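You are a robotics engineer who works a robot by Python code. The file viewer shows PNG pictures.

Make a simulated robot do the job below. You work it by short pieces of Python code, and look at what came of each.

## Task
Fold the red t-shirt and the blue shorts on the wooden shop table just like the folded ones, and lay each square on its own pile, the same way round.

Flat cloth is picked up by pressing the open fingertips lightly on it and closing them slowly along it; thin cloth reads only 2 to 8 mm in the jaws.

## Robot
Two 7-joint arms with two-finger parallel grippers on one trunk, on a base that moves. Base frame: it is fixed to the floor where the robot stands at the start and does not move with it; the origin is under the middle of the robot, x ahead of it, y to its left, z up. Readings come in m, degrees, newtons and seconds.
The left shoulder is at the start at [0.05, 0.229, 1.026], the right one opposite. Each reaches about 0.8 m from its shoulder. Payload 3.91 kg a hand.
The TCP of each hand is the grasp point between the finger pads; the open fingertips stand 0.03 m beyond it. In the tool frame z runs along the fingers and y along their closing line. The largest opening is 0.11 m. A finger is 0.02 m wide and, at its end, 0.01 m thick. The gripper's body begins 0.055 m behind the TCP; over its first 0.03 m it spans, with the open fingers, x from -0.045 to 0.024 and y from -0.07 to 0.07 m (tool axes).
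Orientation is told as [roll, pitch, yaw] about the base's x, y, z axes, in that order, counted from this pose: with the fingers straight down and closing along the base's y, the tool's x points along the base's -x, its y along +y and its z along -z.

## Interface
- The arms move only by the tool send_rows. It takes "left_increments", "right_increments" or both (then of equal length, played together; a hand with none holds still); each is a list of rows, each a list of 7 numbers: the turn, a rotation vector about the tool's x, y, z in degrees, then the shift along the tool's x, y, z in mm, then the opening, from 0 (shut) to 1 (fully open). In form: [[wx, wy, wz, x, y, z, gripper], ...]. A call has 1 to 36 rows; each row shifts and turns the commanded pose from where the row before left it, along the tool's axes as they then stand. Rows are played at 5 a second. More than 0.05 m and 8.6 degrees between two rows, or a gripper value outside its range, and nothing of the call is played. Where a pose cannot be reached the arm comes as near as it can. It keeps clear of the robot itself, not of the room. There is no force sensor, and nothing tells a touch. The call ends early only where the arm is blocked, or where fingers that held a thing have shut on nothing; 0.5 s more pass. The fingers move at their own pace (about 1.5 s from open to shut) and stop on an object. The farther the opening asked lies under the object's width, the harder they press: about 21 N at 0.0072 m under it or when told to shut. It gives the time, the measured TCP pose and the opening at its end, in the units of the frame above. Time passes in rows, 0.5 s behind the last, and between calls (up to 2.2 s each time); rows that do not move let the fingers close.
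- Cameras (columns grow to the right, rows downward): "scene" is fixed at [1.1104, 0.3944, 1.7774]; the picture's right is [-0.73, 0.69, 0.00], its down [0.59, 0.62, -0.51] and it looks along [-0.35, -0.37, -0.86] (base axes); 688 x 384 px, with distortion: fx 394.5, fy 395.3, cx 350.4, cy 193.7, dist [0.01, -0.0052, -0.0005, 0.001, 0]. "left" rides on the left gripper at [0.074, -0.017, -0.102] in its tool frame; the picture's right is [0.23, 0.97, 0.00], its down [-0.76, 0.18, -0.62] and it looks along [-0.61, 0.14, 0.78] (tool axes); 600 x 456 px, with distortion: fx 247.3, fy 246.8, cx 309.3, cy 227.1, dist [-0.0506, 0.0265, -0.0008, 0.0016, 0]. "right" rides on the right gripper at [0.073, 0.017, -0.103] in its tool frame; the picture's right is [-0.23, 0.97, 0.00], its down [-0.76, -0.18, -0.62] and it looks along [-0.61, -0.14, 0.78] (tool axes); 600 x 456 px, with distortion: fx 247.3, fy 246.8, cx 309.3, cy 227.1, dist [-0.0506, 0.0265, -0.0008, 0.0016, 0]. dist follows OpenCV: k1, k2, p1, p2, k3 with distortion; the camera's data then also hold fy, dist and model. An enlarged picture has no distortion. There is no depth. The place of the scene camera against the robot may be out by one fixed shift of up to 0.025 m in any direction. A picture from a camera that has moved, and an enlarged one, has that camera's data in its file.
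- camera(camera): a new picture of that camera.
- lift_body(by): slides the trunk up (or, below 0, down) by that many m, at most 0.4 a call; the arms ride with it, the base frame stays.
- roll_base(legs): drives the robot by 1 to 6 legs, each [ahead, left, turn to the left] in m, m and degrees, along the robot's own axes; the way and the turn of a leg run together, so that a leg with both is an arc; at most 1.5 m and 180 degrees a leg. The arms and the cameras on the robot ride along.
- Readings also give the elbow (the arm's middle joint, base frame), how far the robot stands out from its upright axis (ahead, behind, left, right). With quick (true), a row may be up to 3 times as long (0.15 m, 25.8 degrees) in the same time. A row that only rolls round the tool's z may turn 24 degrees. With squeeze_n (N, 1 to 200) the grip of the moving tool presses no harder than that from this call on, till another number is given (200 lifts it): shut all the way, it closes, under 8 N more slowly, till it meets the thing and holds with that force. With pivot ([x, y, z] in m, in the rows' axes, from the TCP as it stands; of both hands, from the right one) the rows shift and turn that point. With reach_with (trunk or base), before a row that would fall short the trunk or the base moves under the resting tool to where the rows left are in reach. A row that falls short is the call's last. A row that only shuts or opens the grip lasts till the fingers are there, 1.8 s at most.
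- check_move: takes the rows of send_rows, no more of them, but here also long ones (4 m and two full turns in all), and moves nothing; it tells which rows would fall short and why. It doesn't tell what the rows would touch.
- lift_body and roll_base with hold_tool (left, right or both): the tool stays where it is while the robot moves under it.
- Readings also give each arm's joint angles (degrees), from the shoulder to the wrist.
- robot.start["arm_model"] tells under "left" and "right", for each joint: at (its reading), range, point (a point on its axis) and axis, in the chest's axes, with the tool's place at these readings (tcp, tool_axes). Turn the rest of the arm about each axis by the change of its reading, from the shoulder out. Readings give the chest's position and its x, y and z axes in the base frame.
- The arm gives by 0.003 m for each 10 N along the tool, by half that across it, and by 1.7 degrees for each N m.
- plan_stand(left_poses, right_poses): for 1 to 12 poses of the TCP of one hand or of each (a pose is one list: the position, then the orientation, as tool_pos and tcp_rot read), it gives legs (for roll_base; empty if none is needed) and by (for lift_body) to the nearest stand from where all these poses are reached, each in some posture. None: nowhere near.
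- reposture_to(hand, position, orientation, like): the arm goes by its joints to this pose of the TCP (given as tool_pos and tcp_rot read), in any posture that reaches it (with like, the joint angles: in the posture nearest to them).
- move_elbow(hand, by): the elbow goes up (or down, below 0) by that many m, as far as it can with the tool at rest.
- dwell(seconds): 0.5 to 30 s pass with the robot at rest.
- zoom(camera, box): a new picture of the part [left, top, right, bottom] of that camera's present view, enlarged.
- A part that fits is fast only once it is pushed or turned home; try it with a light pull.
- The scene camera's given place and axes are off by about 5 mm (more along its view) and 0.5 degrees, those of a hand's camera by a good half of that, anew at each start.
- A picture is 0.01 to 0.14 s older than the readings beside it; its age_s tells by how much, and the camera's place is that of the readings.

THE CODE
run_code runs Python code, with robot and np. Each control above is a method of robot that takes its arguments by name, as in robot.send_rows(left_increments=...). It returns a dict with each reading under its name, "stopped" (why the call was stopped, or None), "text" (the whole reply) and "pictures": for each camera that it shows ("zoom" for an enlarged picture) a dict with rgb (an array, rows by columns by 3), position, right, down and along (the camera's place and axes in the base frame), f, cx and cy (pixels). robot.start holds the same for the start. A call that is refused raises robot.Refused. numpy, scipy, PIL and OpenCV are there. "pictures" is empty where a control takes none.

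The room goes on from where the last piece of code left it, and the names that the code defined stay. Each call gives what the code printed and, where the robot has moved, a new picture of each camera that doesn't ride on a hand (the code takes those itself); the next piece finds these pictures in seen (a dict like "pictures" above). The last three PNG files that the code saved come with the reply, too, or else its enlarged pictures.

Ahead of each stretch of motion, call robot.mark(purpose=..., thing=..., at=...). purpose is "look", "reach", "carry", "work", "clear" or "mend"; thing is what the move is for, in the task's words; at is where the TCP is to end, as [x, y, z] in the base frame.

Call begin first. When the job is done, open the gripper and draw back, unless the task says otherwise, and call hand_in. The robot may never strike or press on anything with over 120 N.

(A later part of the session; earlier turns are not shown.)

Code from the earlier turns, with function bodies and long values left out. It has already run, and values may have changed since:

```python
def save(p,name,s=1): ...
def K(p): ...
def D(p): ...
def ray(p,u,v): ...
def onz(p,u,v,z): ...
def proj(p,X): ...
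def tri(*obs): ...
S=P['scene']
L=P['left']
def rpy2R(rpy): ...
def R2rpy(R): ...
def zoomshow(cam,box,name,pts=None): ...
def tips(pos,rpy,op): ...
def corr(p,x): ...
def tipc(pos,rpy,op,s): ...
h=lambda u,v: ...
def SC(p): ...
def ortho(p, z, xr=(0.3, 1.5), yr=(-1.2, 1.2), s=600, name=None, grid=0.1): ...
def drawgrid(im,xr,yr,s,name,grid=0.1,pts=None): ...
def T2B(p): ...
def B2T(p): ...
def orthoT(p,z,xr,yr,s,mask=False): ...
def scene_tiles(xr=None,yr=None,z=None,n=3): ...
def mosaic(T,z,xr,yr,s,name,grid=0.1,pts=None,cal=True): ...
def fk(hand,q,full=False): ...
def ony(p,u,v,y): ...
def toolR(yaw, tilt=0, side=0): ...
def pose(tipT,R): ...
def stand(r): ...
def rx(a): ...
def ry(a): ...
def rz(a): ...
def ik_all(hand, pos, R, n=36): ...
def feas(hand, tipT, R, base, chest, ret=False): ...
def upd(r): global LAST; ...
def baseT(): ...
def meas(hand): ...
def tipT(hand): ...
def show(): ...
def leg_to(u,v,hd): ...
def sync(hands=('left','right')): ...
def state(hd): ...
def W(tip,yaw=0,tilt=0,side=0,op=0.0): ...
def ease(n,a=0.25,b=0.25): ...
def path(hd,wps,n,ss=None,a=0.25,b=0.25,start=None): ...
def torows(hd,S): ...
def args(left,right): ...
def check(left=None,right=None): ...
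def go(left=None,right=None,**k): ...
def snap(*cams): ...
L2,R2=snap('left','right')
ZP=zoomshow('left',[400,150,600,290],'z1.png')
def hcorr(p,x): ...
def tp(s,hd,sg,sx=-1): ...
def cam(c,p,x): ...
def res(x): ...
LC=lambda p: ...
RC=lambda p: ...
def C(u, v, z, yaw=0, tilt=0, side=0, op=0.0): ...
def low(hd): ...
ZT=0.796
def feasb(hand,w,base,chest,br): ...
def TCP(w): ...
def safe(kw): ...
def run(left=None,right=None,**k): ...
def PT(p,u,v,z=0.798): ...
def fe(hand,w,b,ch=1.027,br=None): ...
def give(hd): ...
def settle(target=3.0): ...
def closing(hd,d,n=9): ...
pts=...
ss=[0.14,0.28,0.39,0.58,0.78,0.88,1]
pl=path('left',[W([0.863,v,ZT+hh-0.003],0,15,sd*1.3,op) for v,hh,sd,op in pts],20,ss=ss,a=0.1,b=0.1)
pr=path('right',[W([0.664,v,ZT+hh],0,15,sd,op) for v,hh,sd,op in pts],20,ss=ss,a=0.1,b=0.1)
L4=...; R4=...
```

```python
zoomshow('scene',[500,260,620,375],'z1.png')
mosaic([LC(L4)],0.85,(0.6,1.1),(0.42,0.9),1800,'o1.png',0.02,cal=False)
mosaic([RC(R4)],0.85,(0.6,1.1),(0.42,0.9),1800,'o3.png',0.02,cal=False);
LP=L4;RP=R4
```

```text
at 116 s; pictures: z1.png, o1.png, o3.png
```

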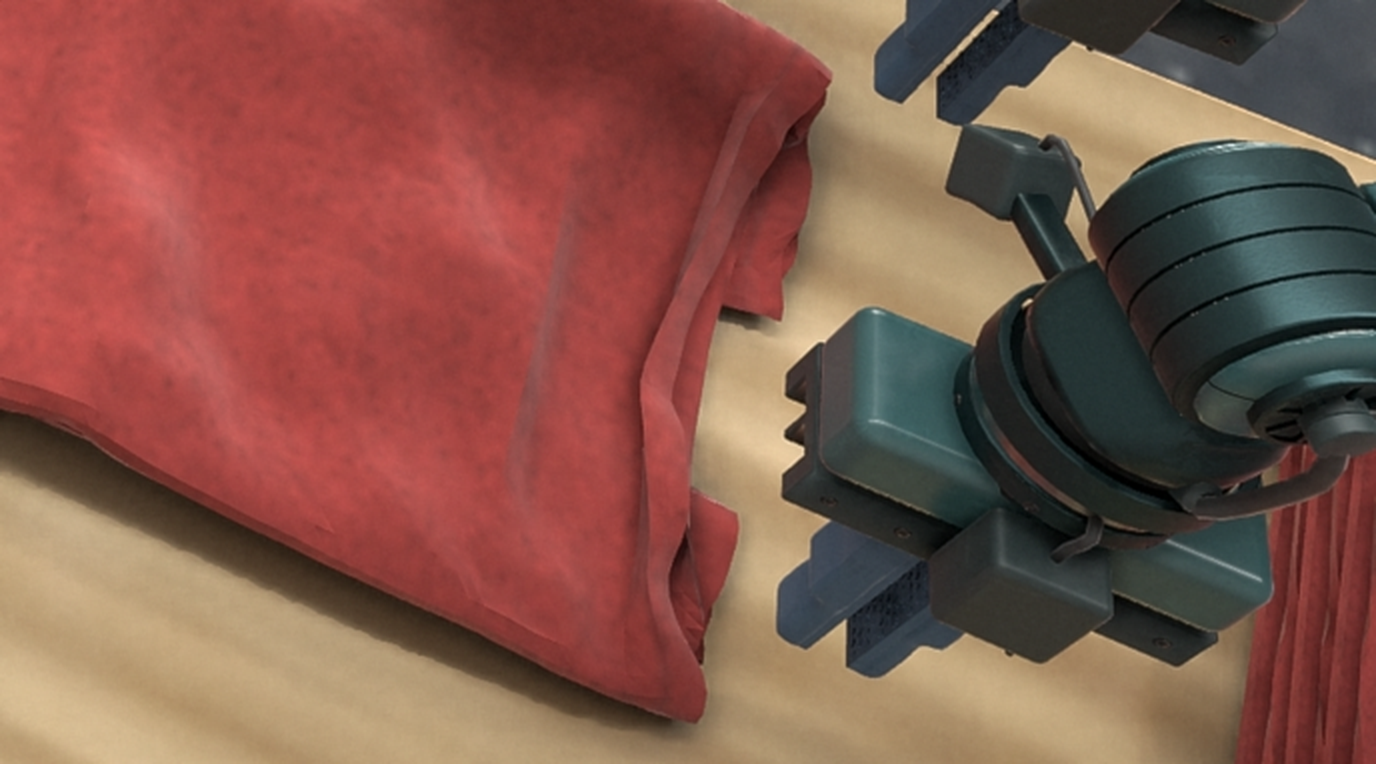

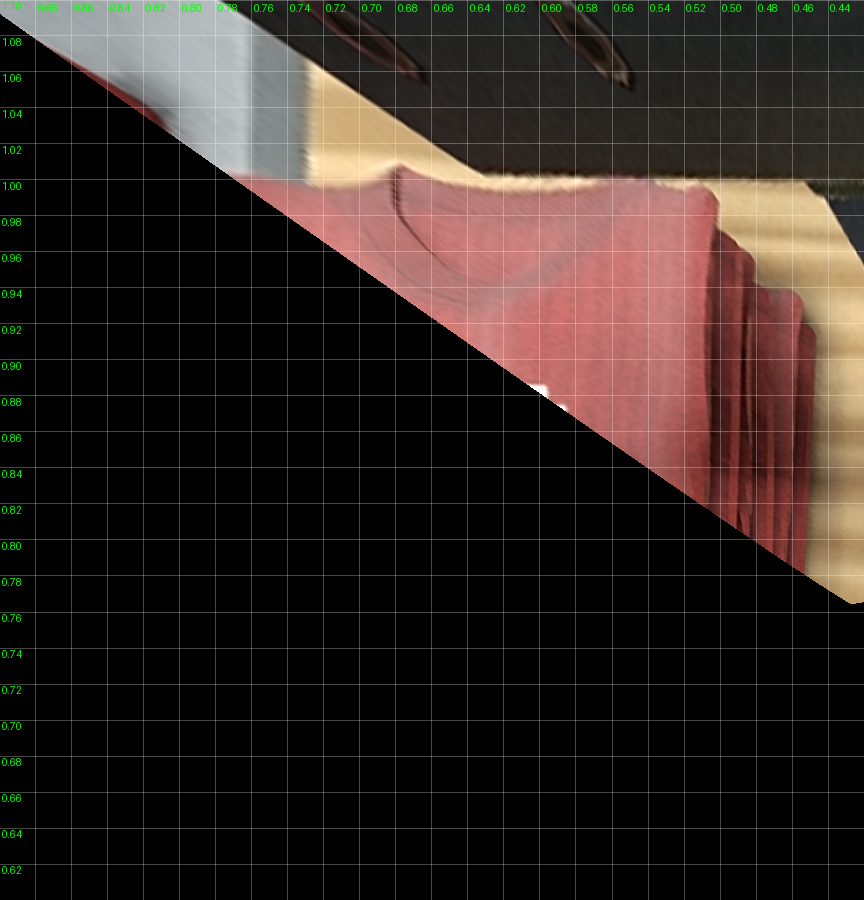

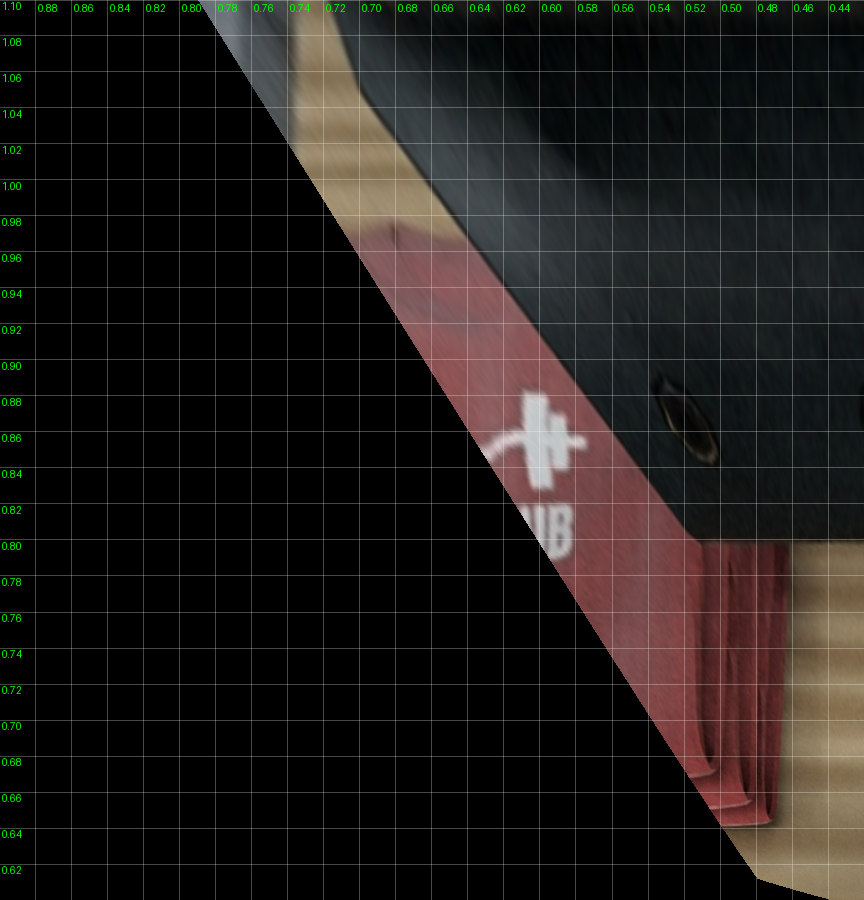

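```python
print('far right',B2T(tri((LC(LP),*h(843,566)),(LC(L2),*h(0,0)))[0]) if False else '')
print('near right top',np.round(B2T(tri((RC(RP),*h(1135,250)),(SC(S),*h(1330,626)),(LC(ZP),*h(552,374)),(LC(L),*h(993,489)))[0]),4))
print('collar tip L',np.round(B2T(tri((RC(RP),*h(1158,561)),(LC(LP),*h(1066,607)),(LC(ZP),*h(262,692)))[0]),4))
for z in(0.845,0.85,0.855): print(z,PT(LC(LP),843,566,z))
b=tuple(baseT())
def fe2(hand,w,b,ch):
    s=feas(hand,w[:3],toolR(*w[3:6]),b,ch,True);br=(False,False) if hand=='left' else (False,True)
    s=[x for x in s if (x[0][1]>90)==br[0] and (x[0][5]>0)==br[1]]
    if not s: return None
    x=max(s,key=lambda x:x[2]);return int(x[2]),np.round(x[0]).astype(int).tolist()
print('pick',fe2('left',W([0.858,0.29,0.805],-180),b,1.027),fe2('right',W([0.668,0.29,0.805],-180),b,1.027))
print('lift',fe2('left',W([0.83,0.29,1.0],-180),b,1.027),fe2('right',W([0.64,0.29,1.0],-180),b,1.027))
for ch in(1.15,1.19):
  for bp in[(0.43,0.60,0),(0.43,0.60,5)]:
    print(ch,bp)
    for u,z,sd in[(0.70,1.15,0),(0.70,1.15,15),(0.80,1.02,0),(0.95,0.89,-15),(0.95,0.89,-25),(1.03,0.88,0)]:
        print('  ',u,z,sd,(fe2('left',W([u,0.743,z],-90,0,sd),bp,ch) or [None])[0],(fe2('right',W([u,0.553,z],-90,0,sd),bp,ch) or [None])[0])
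```

```text
far right 
near right top [0.6794 0.51   0.8446]
collar tip L [1.0455 0.7319 0.8311]
0.845 [1.0045 0.5135 0.845 ]
0.85 [0.9951 0.5062 0.85  ]
0.855 [0.9857 0.499  0.855 ]
pick (34, [99, 24, -107, 71, 102, -81, -121]) (21, [90, -1, -90, 88, -90, 90, 75])
lift (23, [129, 18, -123, 67, 131, -90, -128]) (22, [125, -1, -93, 84, -55, 91, 69])
1.15 (0.43, 0.6, 0)
   0.7 1.15 0 20 27
   0.7 1.15 15 11 20
   0.8 1.02 0 24 33
   0.95 0.89 -15 30 27
   0.95 0.89 -25 21 18
   1.03 0.88 0 36 26
1.15 (0.43, 0.6, 5)
   0.7 1.15 0 22 25
   0.7 1.15 15 14 17
   0.8 1.02 0 29 28
   0.95 0.89 -15 27 30
   0.95 0.89 -25 17 23
   1.03 0.88 0 30 34
1.19 (0.43, 0.6, 0)
   0.7 1.15 0 14 23
   0.7 1.15 15 5 15
   0.8 1.02 0 22 31
   0.95 0.89 -15 30 28
   0.95 0.89 -25 21 18
   1.03 0.88 0 39 24
1.19 (0.43, 0.6, 5)
   0.7 1.15 0 18 20
   0.7 1.15 15 8 12
   0.8 1.02 0 27 26
   0.95 0.89 -15 30 33
   0.95 0.89 -25 18 24
   1.03 0.88 0 29 34
at 116 s; pictures: none, as the robot has not moved
```

```python
robot.mark(purpose='reach',thing='red t-shirt',at=TCP(W([0.858,0.29,0.805],-180)))
pl=path('left',[W([0.872,0.315,0.868],-90,6,0,0.03),W([0.86,0.29,0.838],-180,0,0,0.046)],26,a=0.12,b=0.12)
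pr=path('right',[W([0.658,0.315,0.871],-90,6,0,0.03),W([0.667,0.29,0.841],-180,0,0,0.046)],26,a=0.12,b=0.12)
if run(pl,pr):
    L4,R4=snap('left','right')
    zoomshow('scene',[500,240,640,380],'z1.png')
```

```text
left_increments 26 max deg 7.6 mm 4.6
right_increments 26 max deg 7.6 mm 4.3
every row is in reach
t 121.3 stopped None base [  0.275   0.294 -15.059] chest [0.1514, 0.371, 1.0283] out [0.67, 0.3, 0.4, 0.3]
  left tip [0.8595 0.2895 0.8383] yaw/tilt/side [-179.9    0.2    0. ] open 0.0439 q [93.6, 23.8, -90.5, 67.2, 92.8, -92.2, -121.6] el [0.68 0.53 1.05]
  right tip [0.6668 0.2899 0.841 ] yaw/tilt/side [179.7   0.2  -0.2] open 0.0455 q [121.5, -7.4, -117.6, 87.5, -53.2, 64.4, 63.7] el [0.53 0.05 1.18]
   left meas-cmd mm [-0.4 -0.5  0.3]
   right meas-cmd mm [-0.1 -0.2  0. ]
at 121 s; pictures: scene, l.png, r.png, z1.png
```

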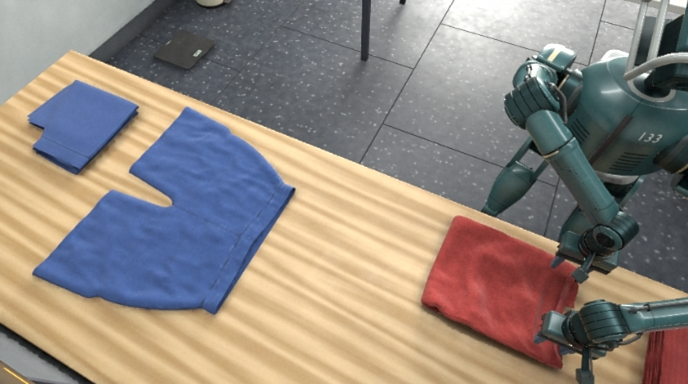

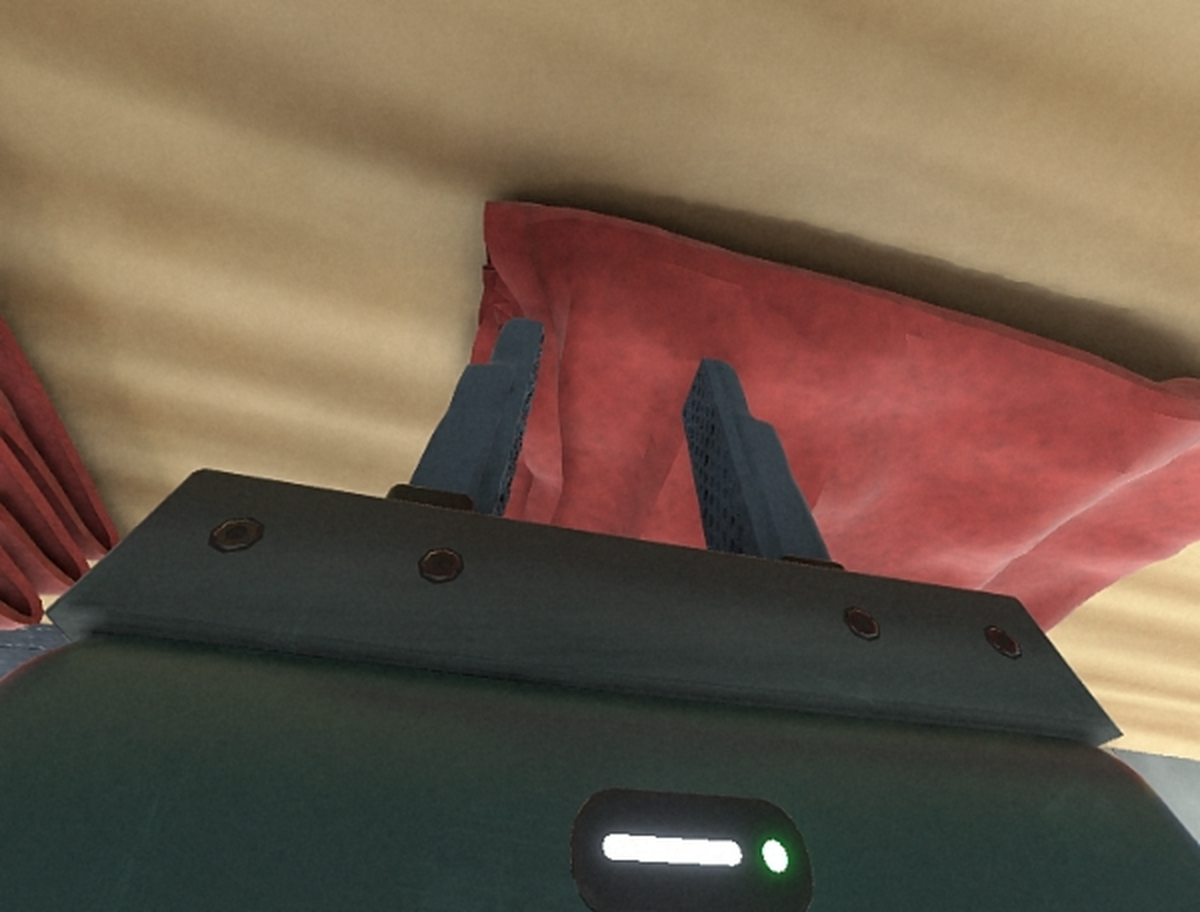

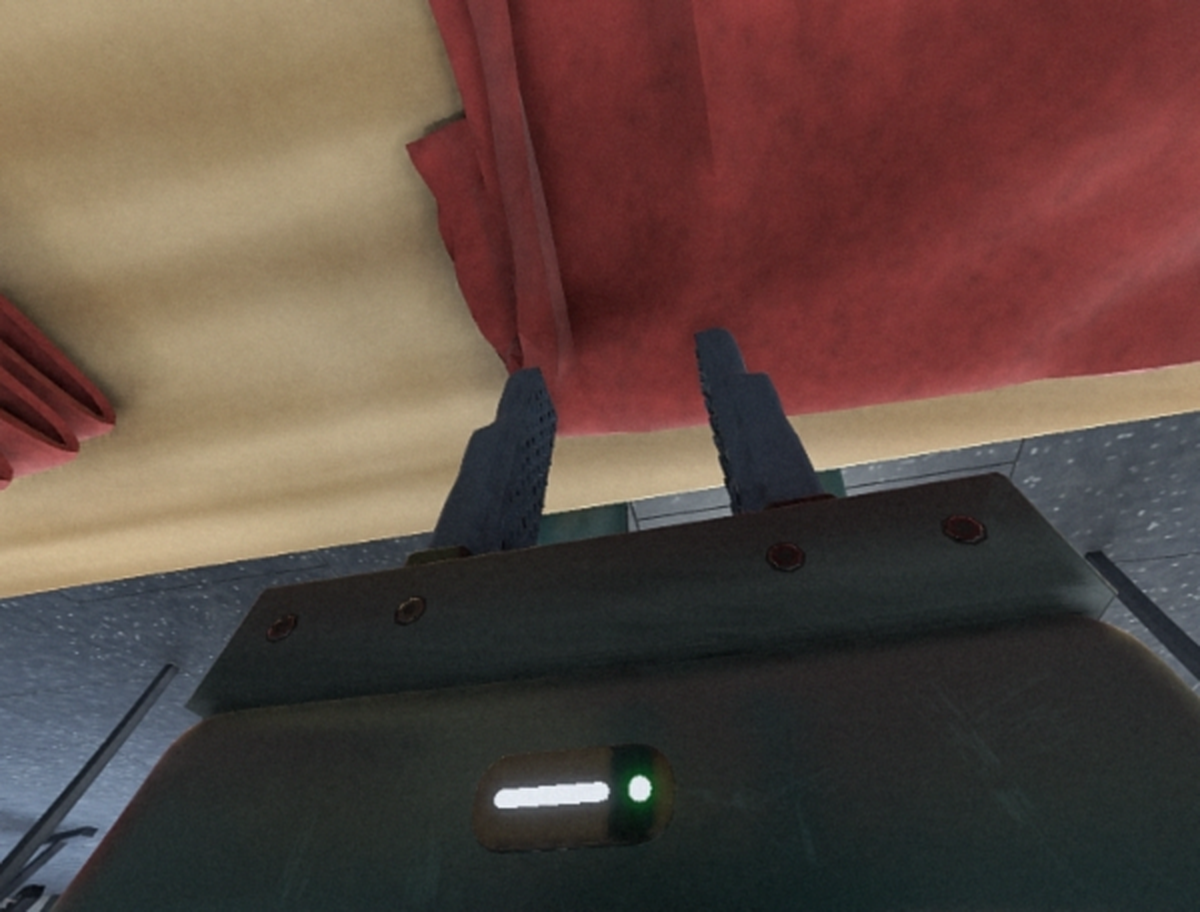

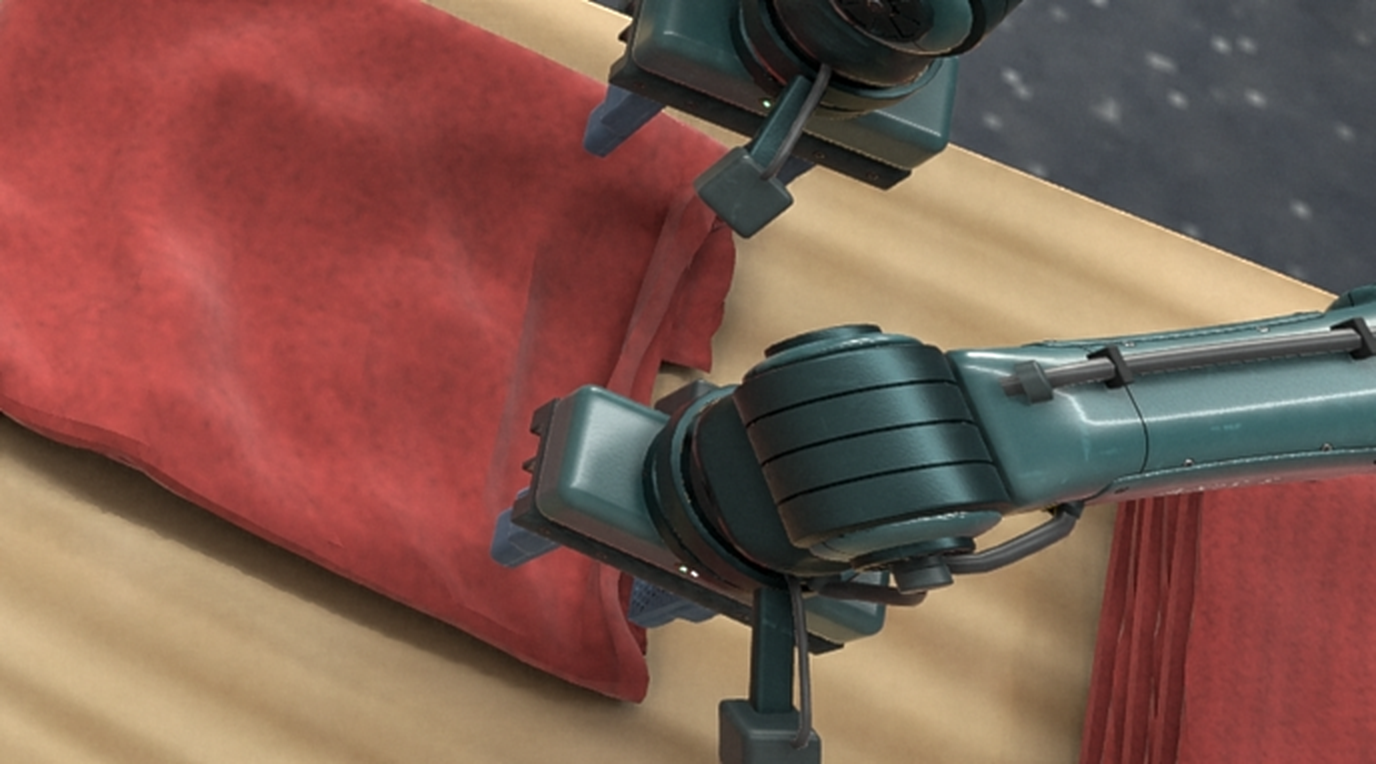

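```python
pl=path('left',[W([0.859,0.268,0.822],-180,0,0,0.016),W([0.859,0.271,0.811],-180,0,0,0.022),W([0.859,0.287,0.809],-180,0,0,0.056),W([0.859,0.287,0.800],-180,0,0,0.056)],12,ss=[0.3,0.45,0.78,1],a=0.1,b=0.2)
pr=path('right',[W([0.667,0.268,0.825],-180,0,0,0.016),W([0.667,0.271,0.814],-180,0,0,0.022),W([0.667,0.287,0.812],-180,0,0,0.056),W([0.667,0.287,0.803],-180,0,0,0.056)],12,ss=[0.3,0.45,0.78,1],a=0.1,b=0.2)
if run(pl,pr):
    L4,R4=snap('left','right')
```

```text
left_increments 12 max deg 0.0 mm 10.2
right_increments 12 max deg 0.0 mm 10.2
every row is in reach
t 124.1 stopped None base [  0.275   0.294 -15.059] chest [0.1507, 0.3706, 1.0276] out [0.67, 0.3, 0.4, 0.3]
  left tip [0.8588 0.2858 0.8024] yaw/tilt/side [-1.8e+02  1.0e-01  3.0e-01] open 0.0564 q [90.9, 23.5, -92.7, 67.3, 91.9, -87.9, -121.4] el [0.69 0.53 1.03]
  right tip [0.6673 0.2862 0.806 ] yaw/tilt/side [179.7  -0.2   0.5] open 0.0559 q [118.9, -8.8, -120.9, 88.2, -55.8, 60.5, 65.1] el [0.54 0.06 1.17]
   left meas-cmd mm [-0.1 -1.1  2.4]
   right meas-cmd mm [ 0.2 -0.5  3. ]
at 124 s; pictures: scene, l.png, r.png
```

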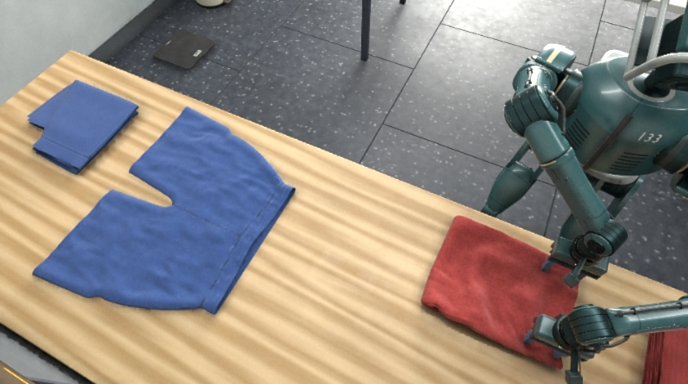

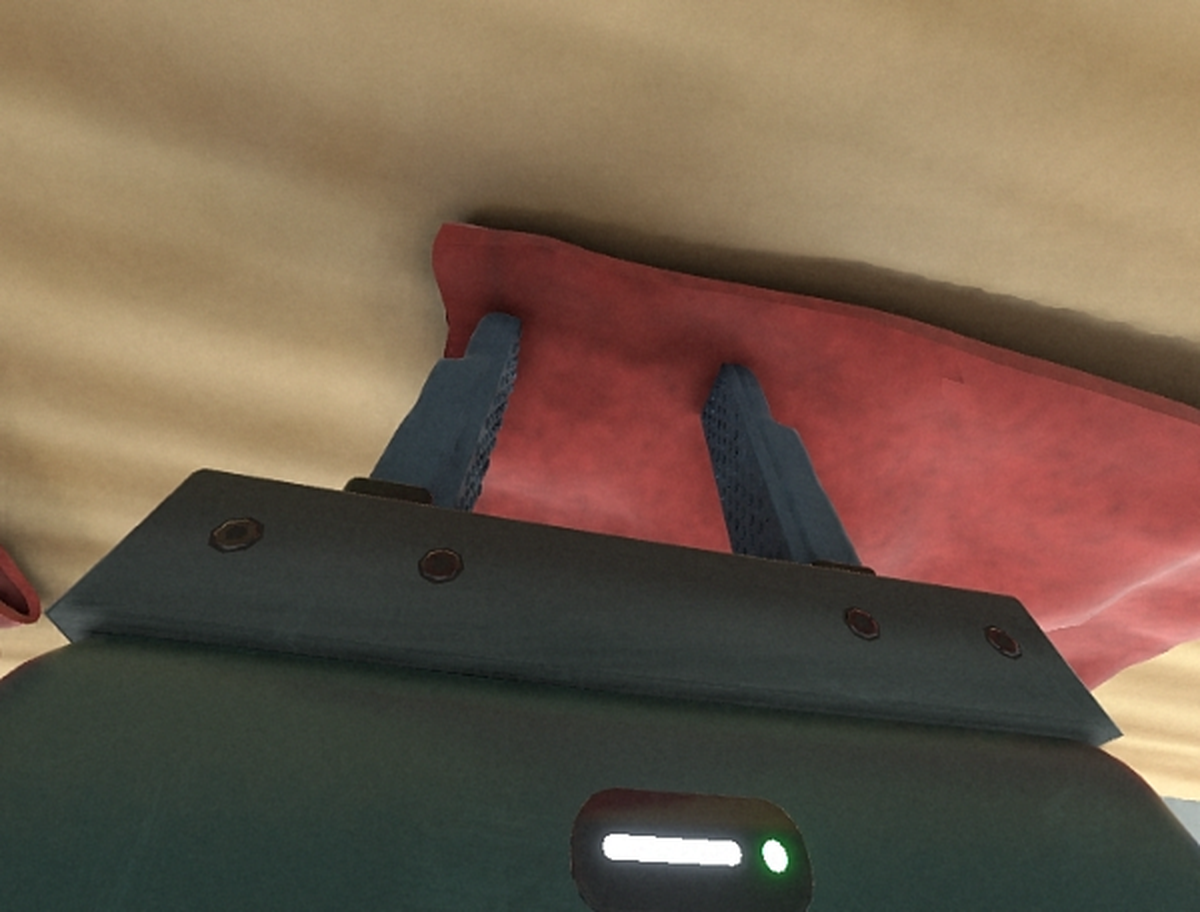

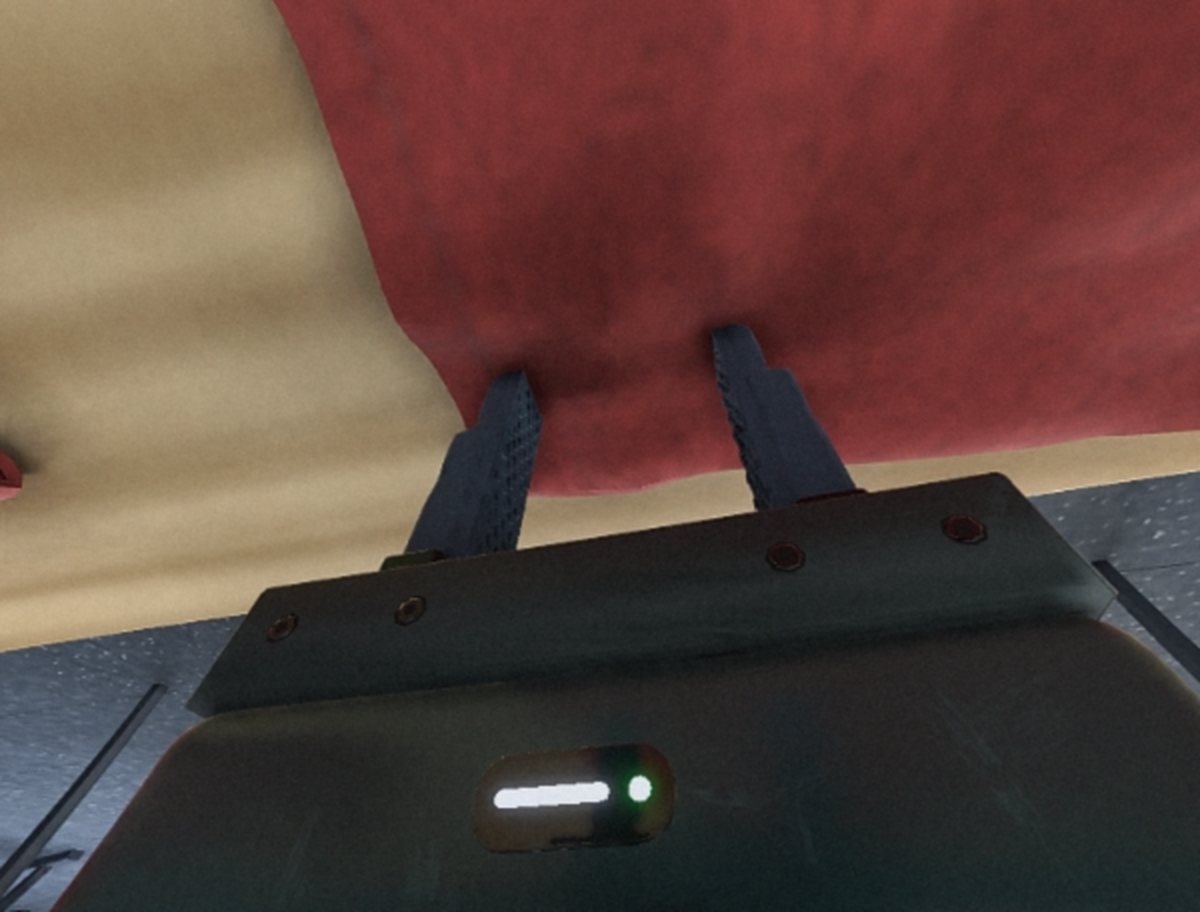

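```python
robot.mark(purpose='carry',thing='red t-shirt',at=TCP(W([0.95,0.743,0.88],-90,0,-25)))
if run(closing('left',[0,-0.012,-0.001],11),closing('right',[0,-0.012,-0.0005],11)):
    L4,R4=snap('left','right')
    zoomshow('scene',[480,240,620,380],'z1.png')
```

```text
left_increments 12 max deg 0.0 mm 1.1
right_increments 12 max deg 0.0 mm 1.1
every row is in reach
t 126.6 stopped None base [  0.275   0.294 -15.059] chest [0.1505, 0.3709, 1.0275] out [0.67, 0.3, 0.39, 0.3]
  left tip [0.8585 0.2751 0.8026] yaw/tilt/side [-1.8e+02 -1.0e-01 -3.0e-01] open 0.0083 q [90.8, 21.3, -92.6, 65.5, 91.4, -88.4, -121.1] el [0.69 0.52 1.03]
  right tip [0.6674 0.2763 0.8069] yaw/tilt/side [179.9  -0.3  -0.4] open 0.0086 q [119.1, -6.6, -121.2, 90.1, -56.2, 59.5, 64.4] el [0.54 0.04 1.17]
   left meas-cmd mm [-0.6 -0.1  3.6]
   right meas-cmd mm [0.2 1.1 4.4]
at 128 s; pictures: scene, l.png, r.png, z1.png
```

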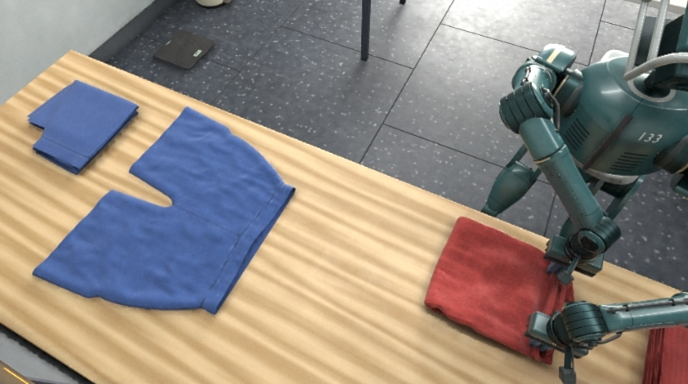

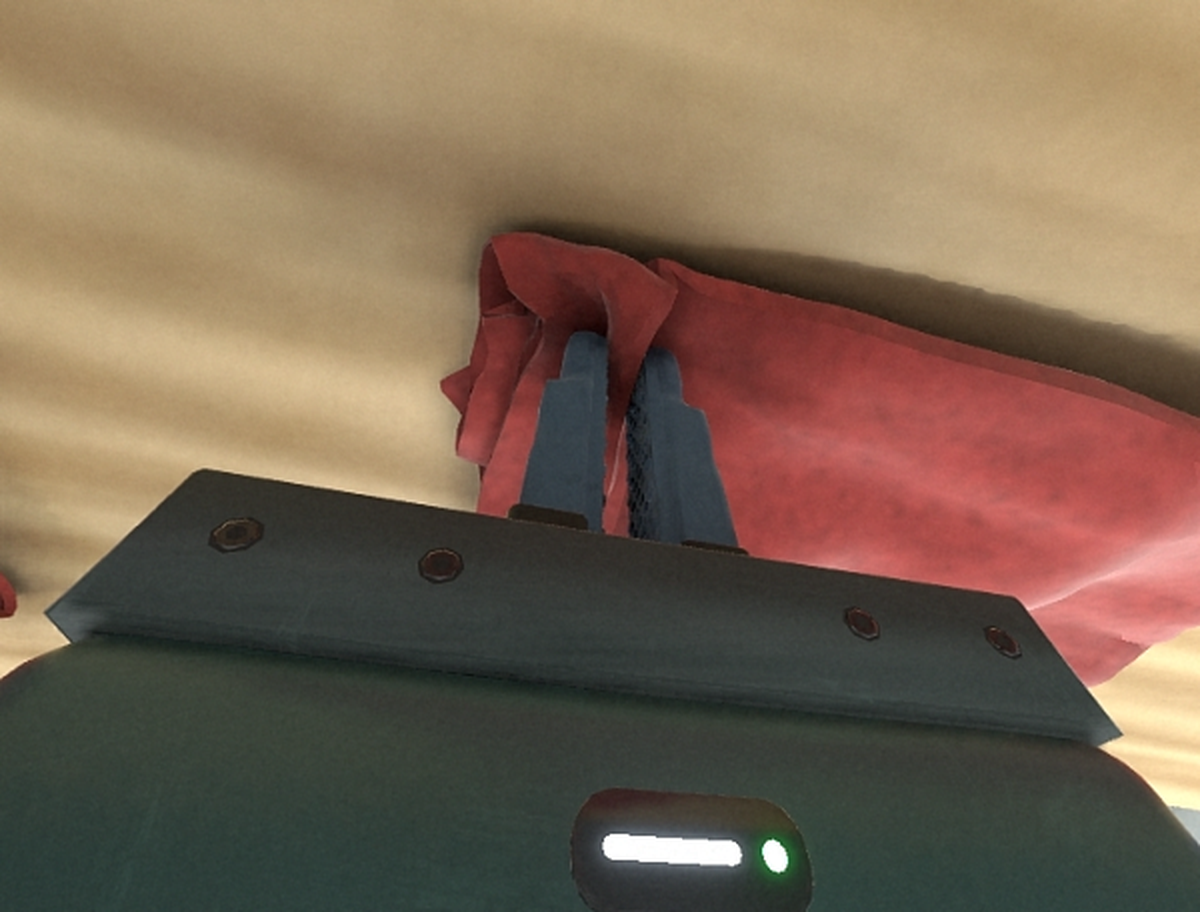

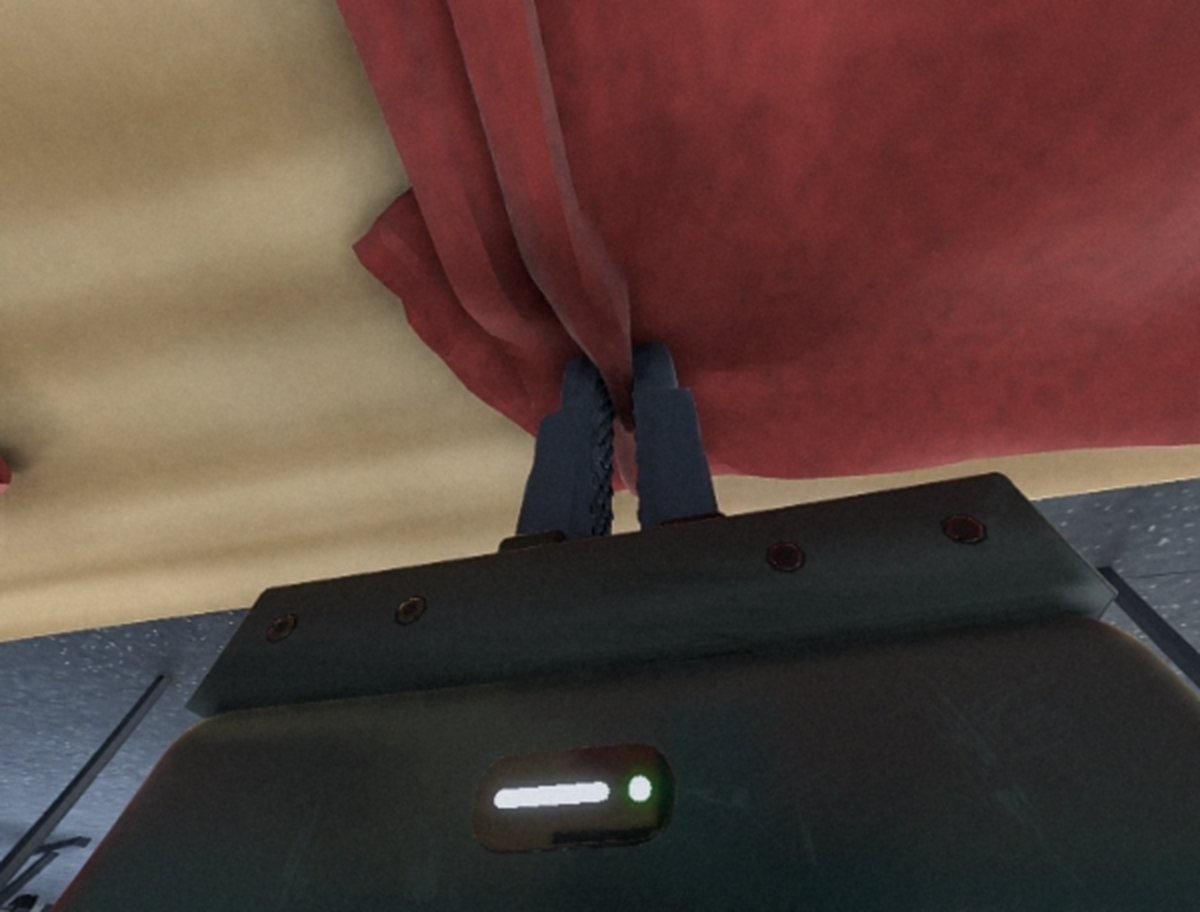

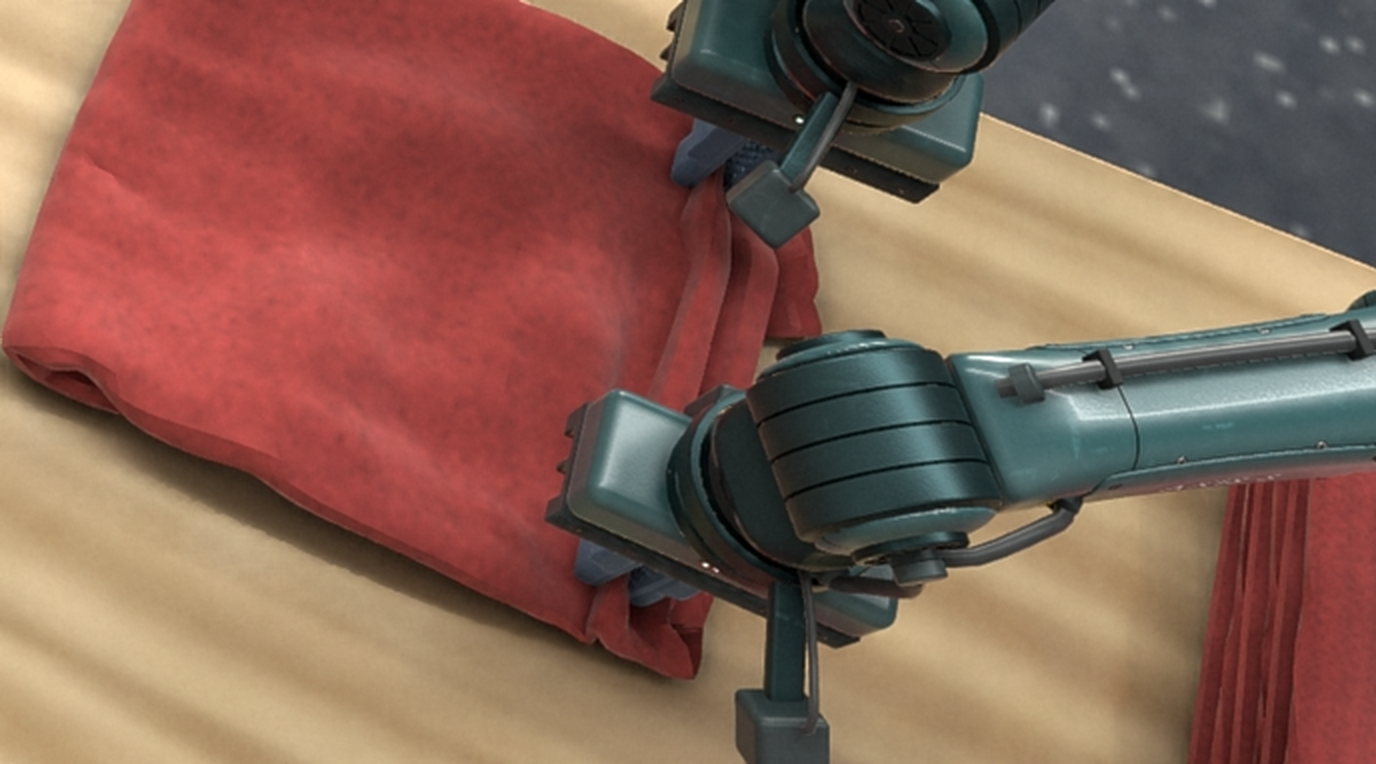

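```python
print('collar tip far',PT(LC(L4),441,381,0.798),' flap corner',PT(LC(L4),460,455,0.80),PT(RC(R4),353,246,0.80))
zoomshow('left',[200,100,380,260],'z1.png')
T1=scene_tiles();mosaic(T1,0.806,(0.55,1.0),(-0.1,0.5),1800,'o2.png',0.02);
```

```text
collar tip far [0.8392 0.3259 0.798 ]  flap corner [0.8123 0.3188 0.8   ] [0.7194 0.3382 0.8   ]
at 128 s; pictures: z1.png, o2.png
```

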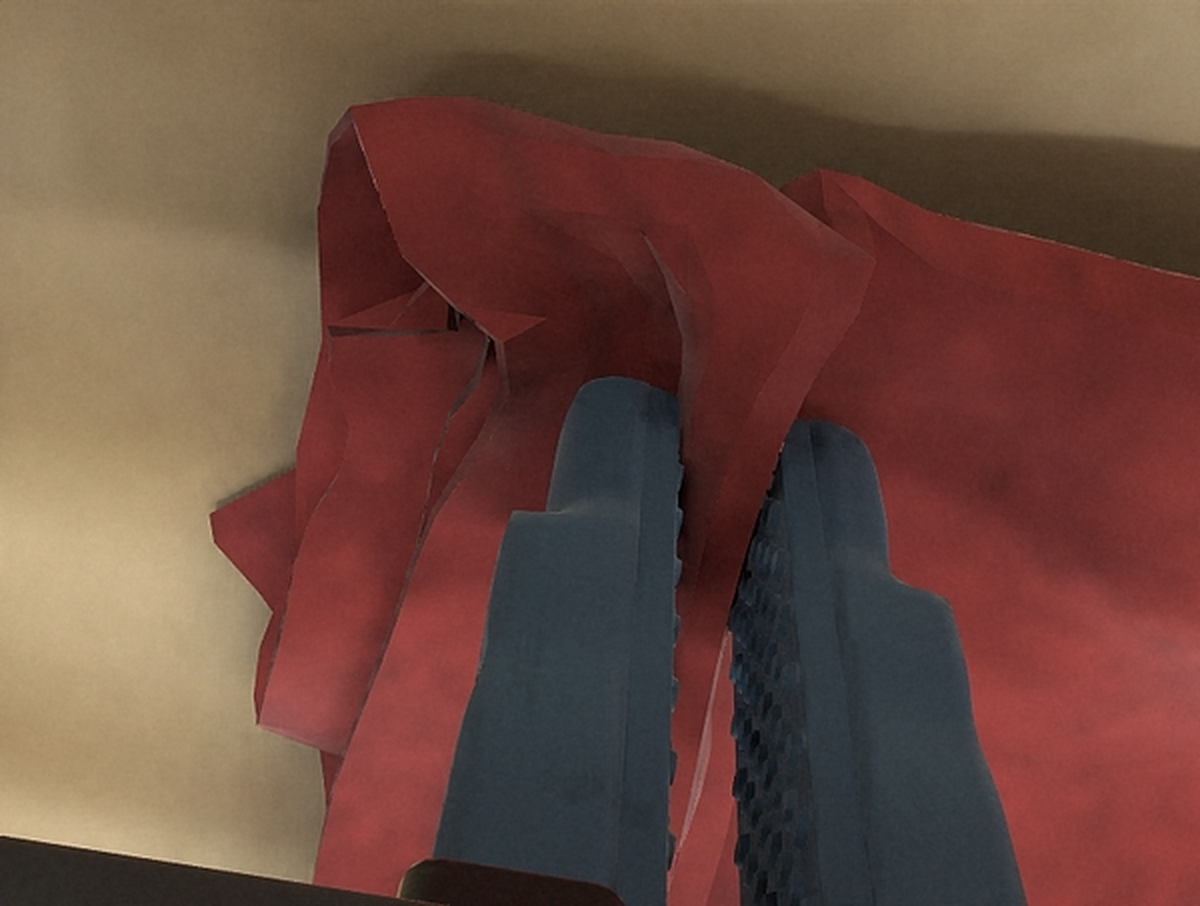

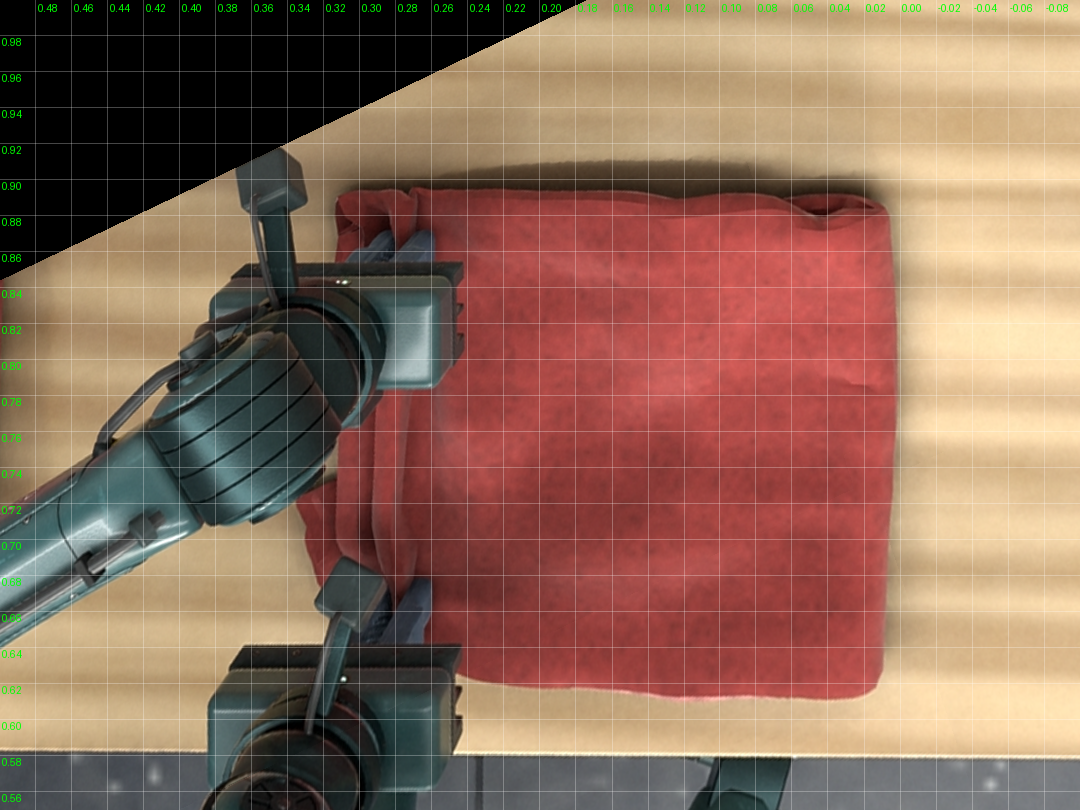

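```python
robot.mark(purpose='mend',thing='red t-shirt',at=TCP(W([0.867,0.262,0.803],-180)))
pl=np.r_[path('left',[W([0.859,0.277,0.8035],-180,0,1,0.012),W([0.859,0.291,0.8035],-180,0,2,0.058)],7,ss=[0.2,1],a=0,b=0)]
pr=np.r_[path('right',[W([0.667,0.277,0.8075],-180,0,1,0.012),W([0.667,0.291,0.8075],-180,0,2,0.058)],7,ss=[0.2,1],a=0,b=0)]
pl=np.r_[pl,path('left',[W([0.861,0.286,0.832],-180,0,2,0.056),W([0.867,0.263,0.836],-180,0,1.5,0.052)],6,start=pl[-1])]
pr=np.r_[pr,path('right',[W([0.665,0.286,0.835],-180,0,2,0.056),W([0.658,0.263,0.839],-180,0,1.5,0.052)],6,start=pr[-1])]
if run(pl,pr):
    L4,R4=snap('left','right')
    zoomshow('scene',[480,240,620,380],'z1.png')
```

```text
left_increments 13 max deg 0.8 mm 13.6
right_increments 13 max deg 0.8 mm 13.1
every row is in reach
t 130.8 stopped None base [  0.275   0.294 -15.059] chest [0.1513, 0.3708, 1.0261] out [0.68, 0.3, 0.38, 0.3]
  left tip [0.8662 0.2627 0.8359] yaw/tilt/side [-1.8e+02 -1.0e-01  1.5e+00] open 0.0525 q [94.2, 19.3, -91.9, 61.8, 94.4, -90.1, -122.8] el [0.69 0.51 1.05]
  right tip [0.6579 0.2632 0.8397] yaw/tilt/side [179.8  -0.    1.5] open 0.0517 q [123.3, -3.9, -118.8, 92.7, -54.4, 64.0, 64.4] el [0.52 0.03 1.19]
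   left meas-cmd mm [-0.9 -0.3 -0.1]
   right meas-cmd mm [-0.1  0.2  0.7]
at 131 s; pictures: scene, l.png, r.png, z1.png
```

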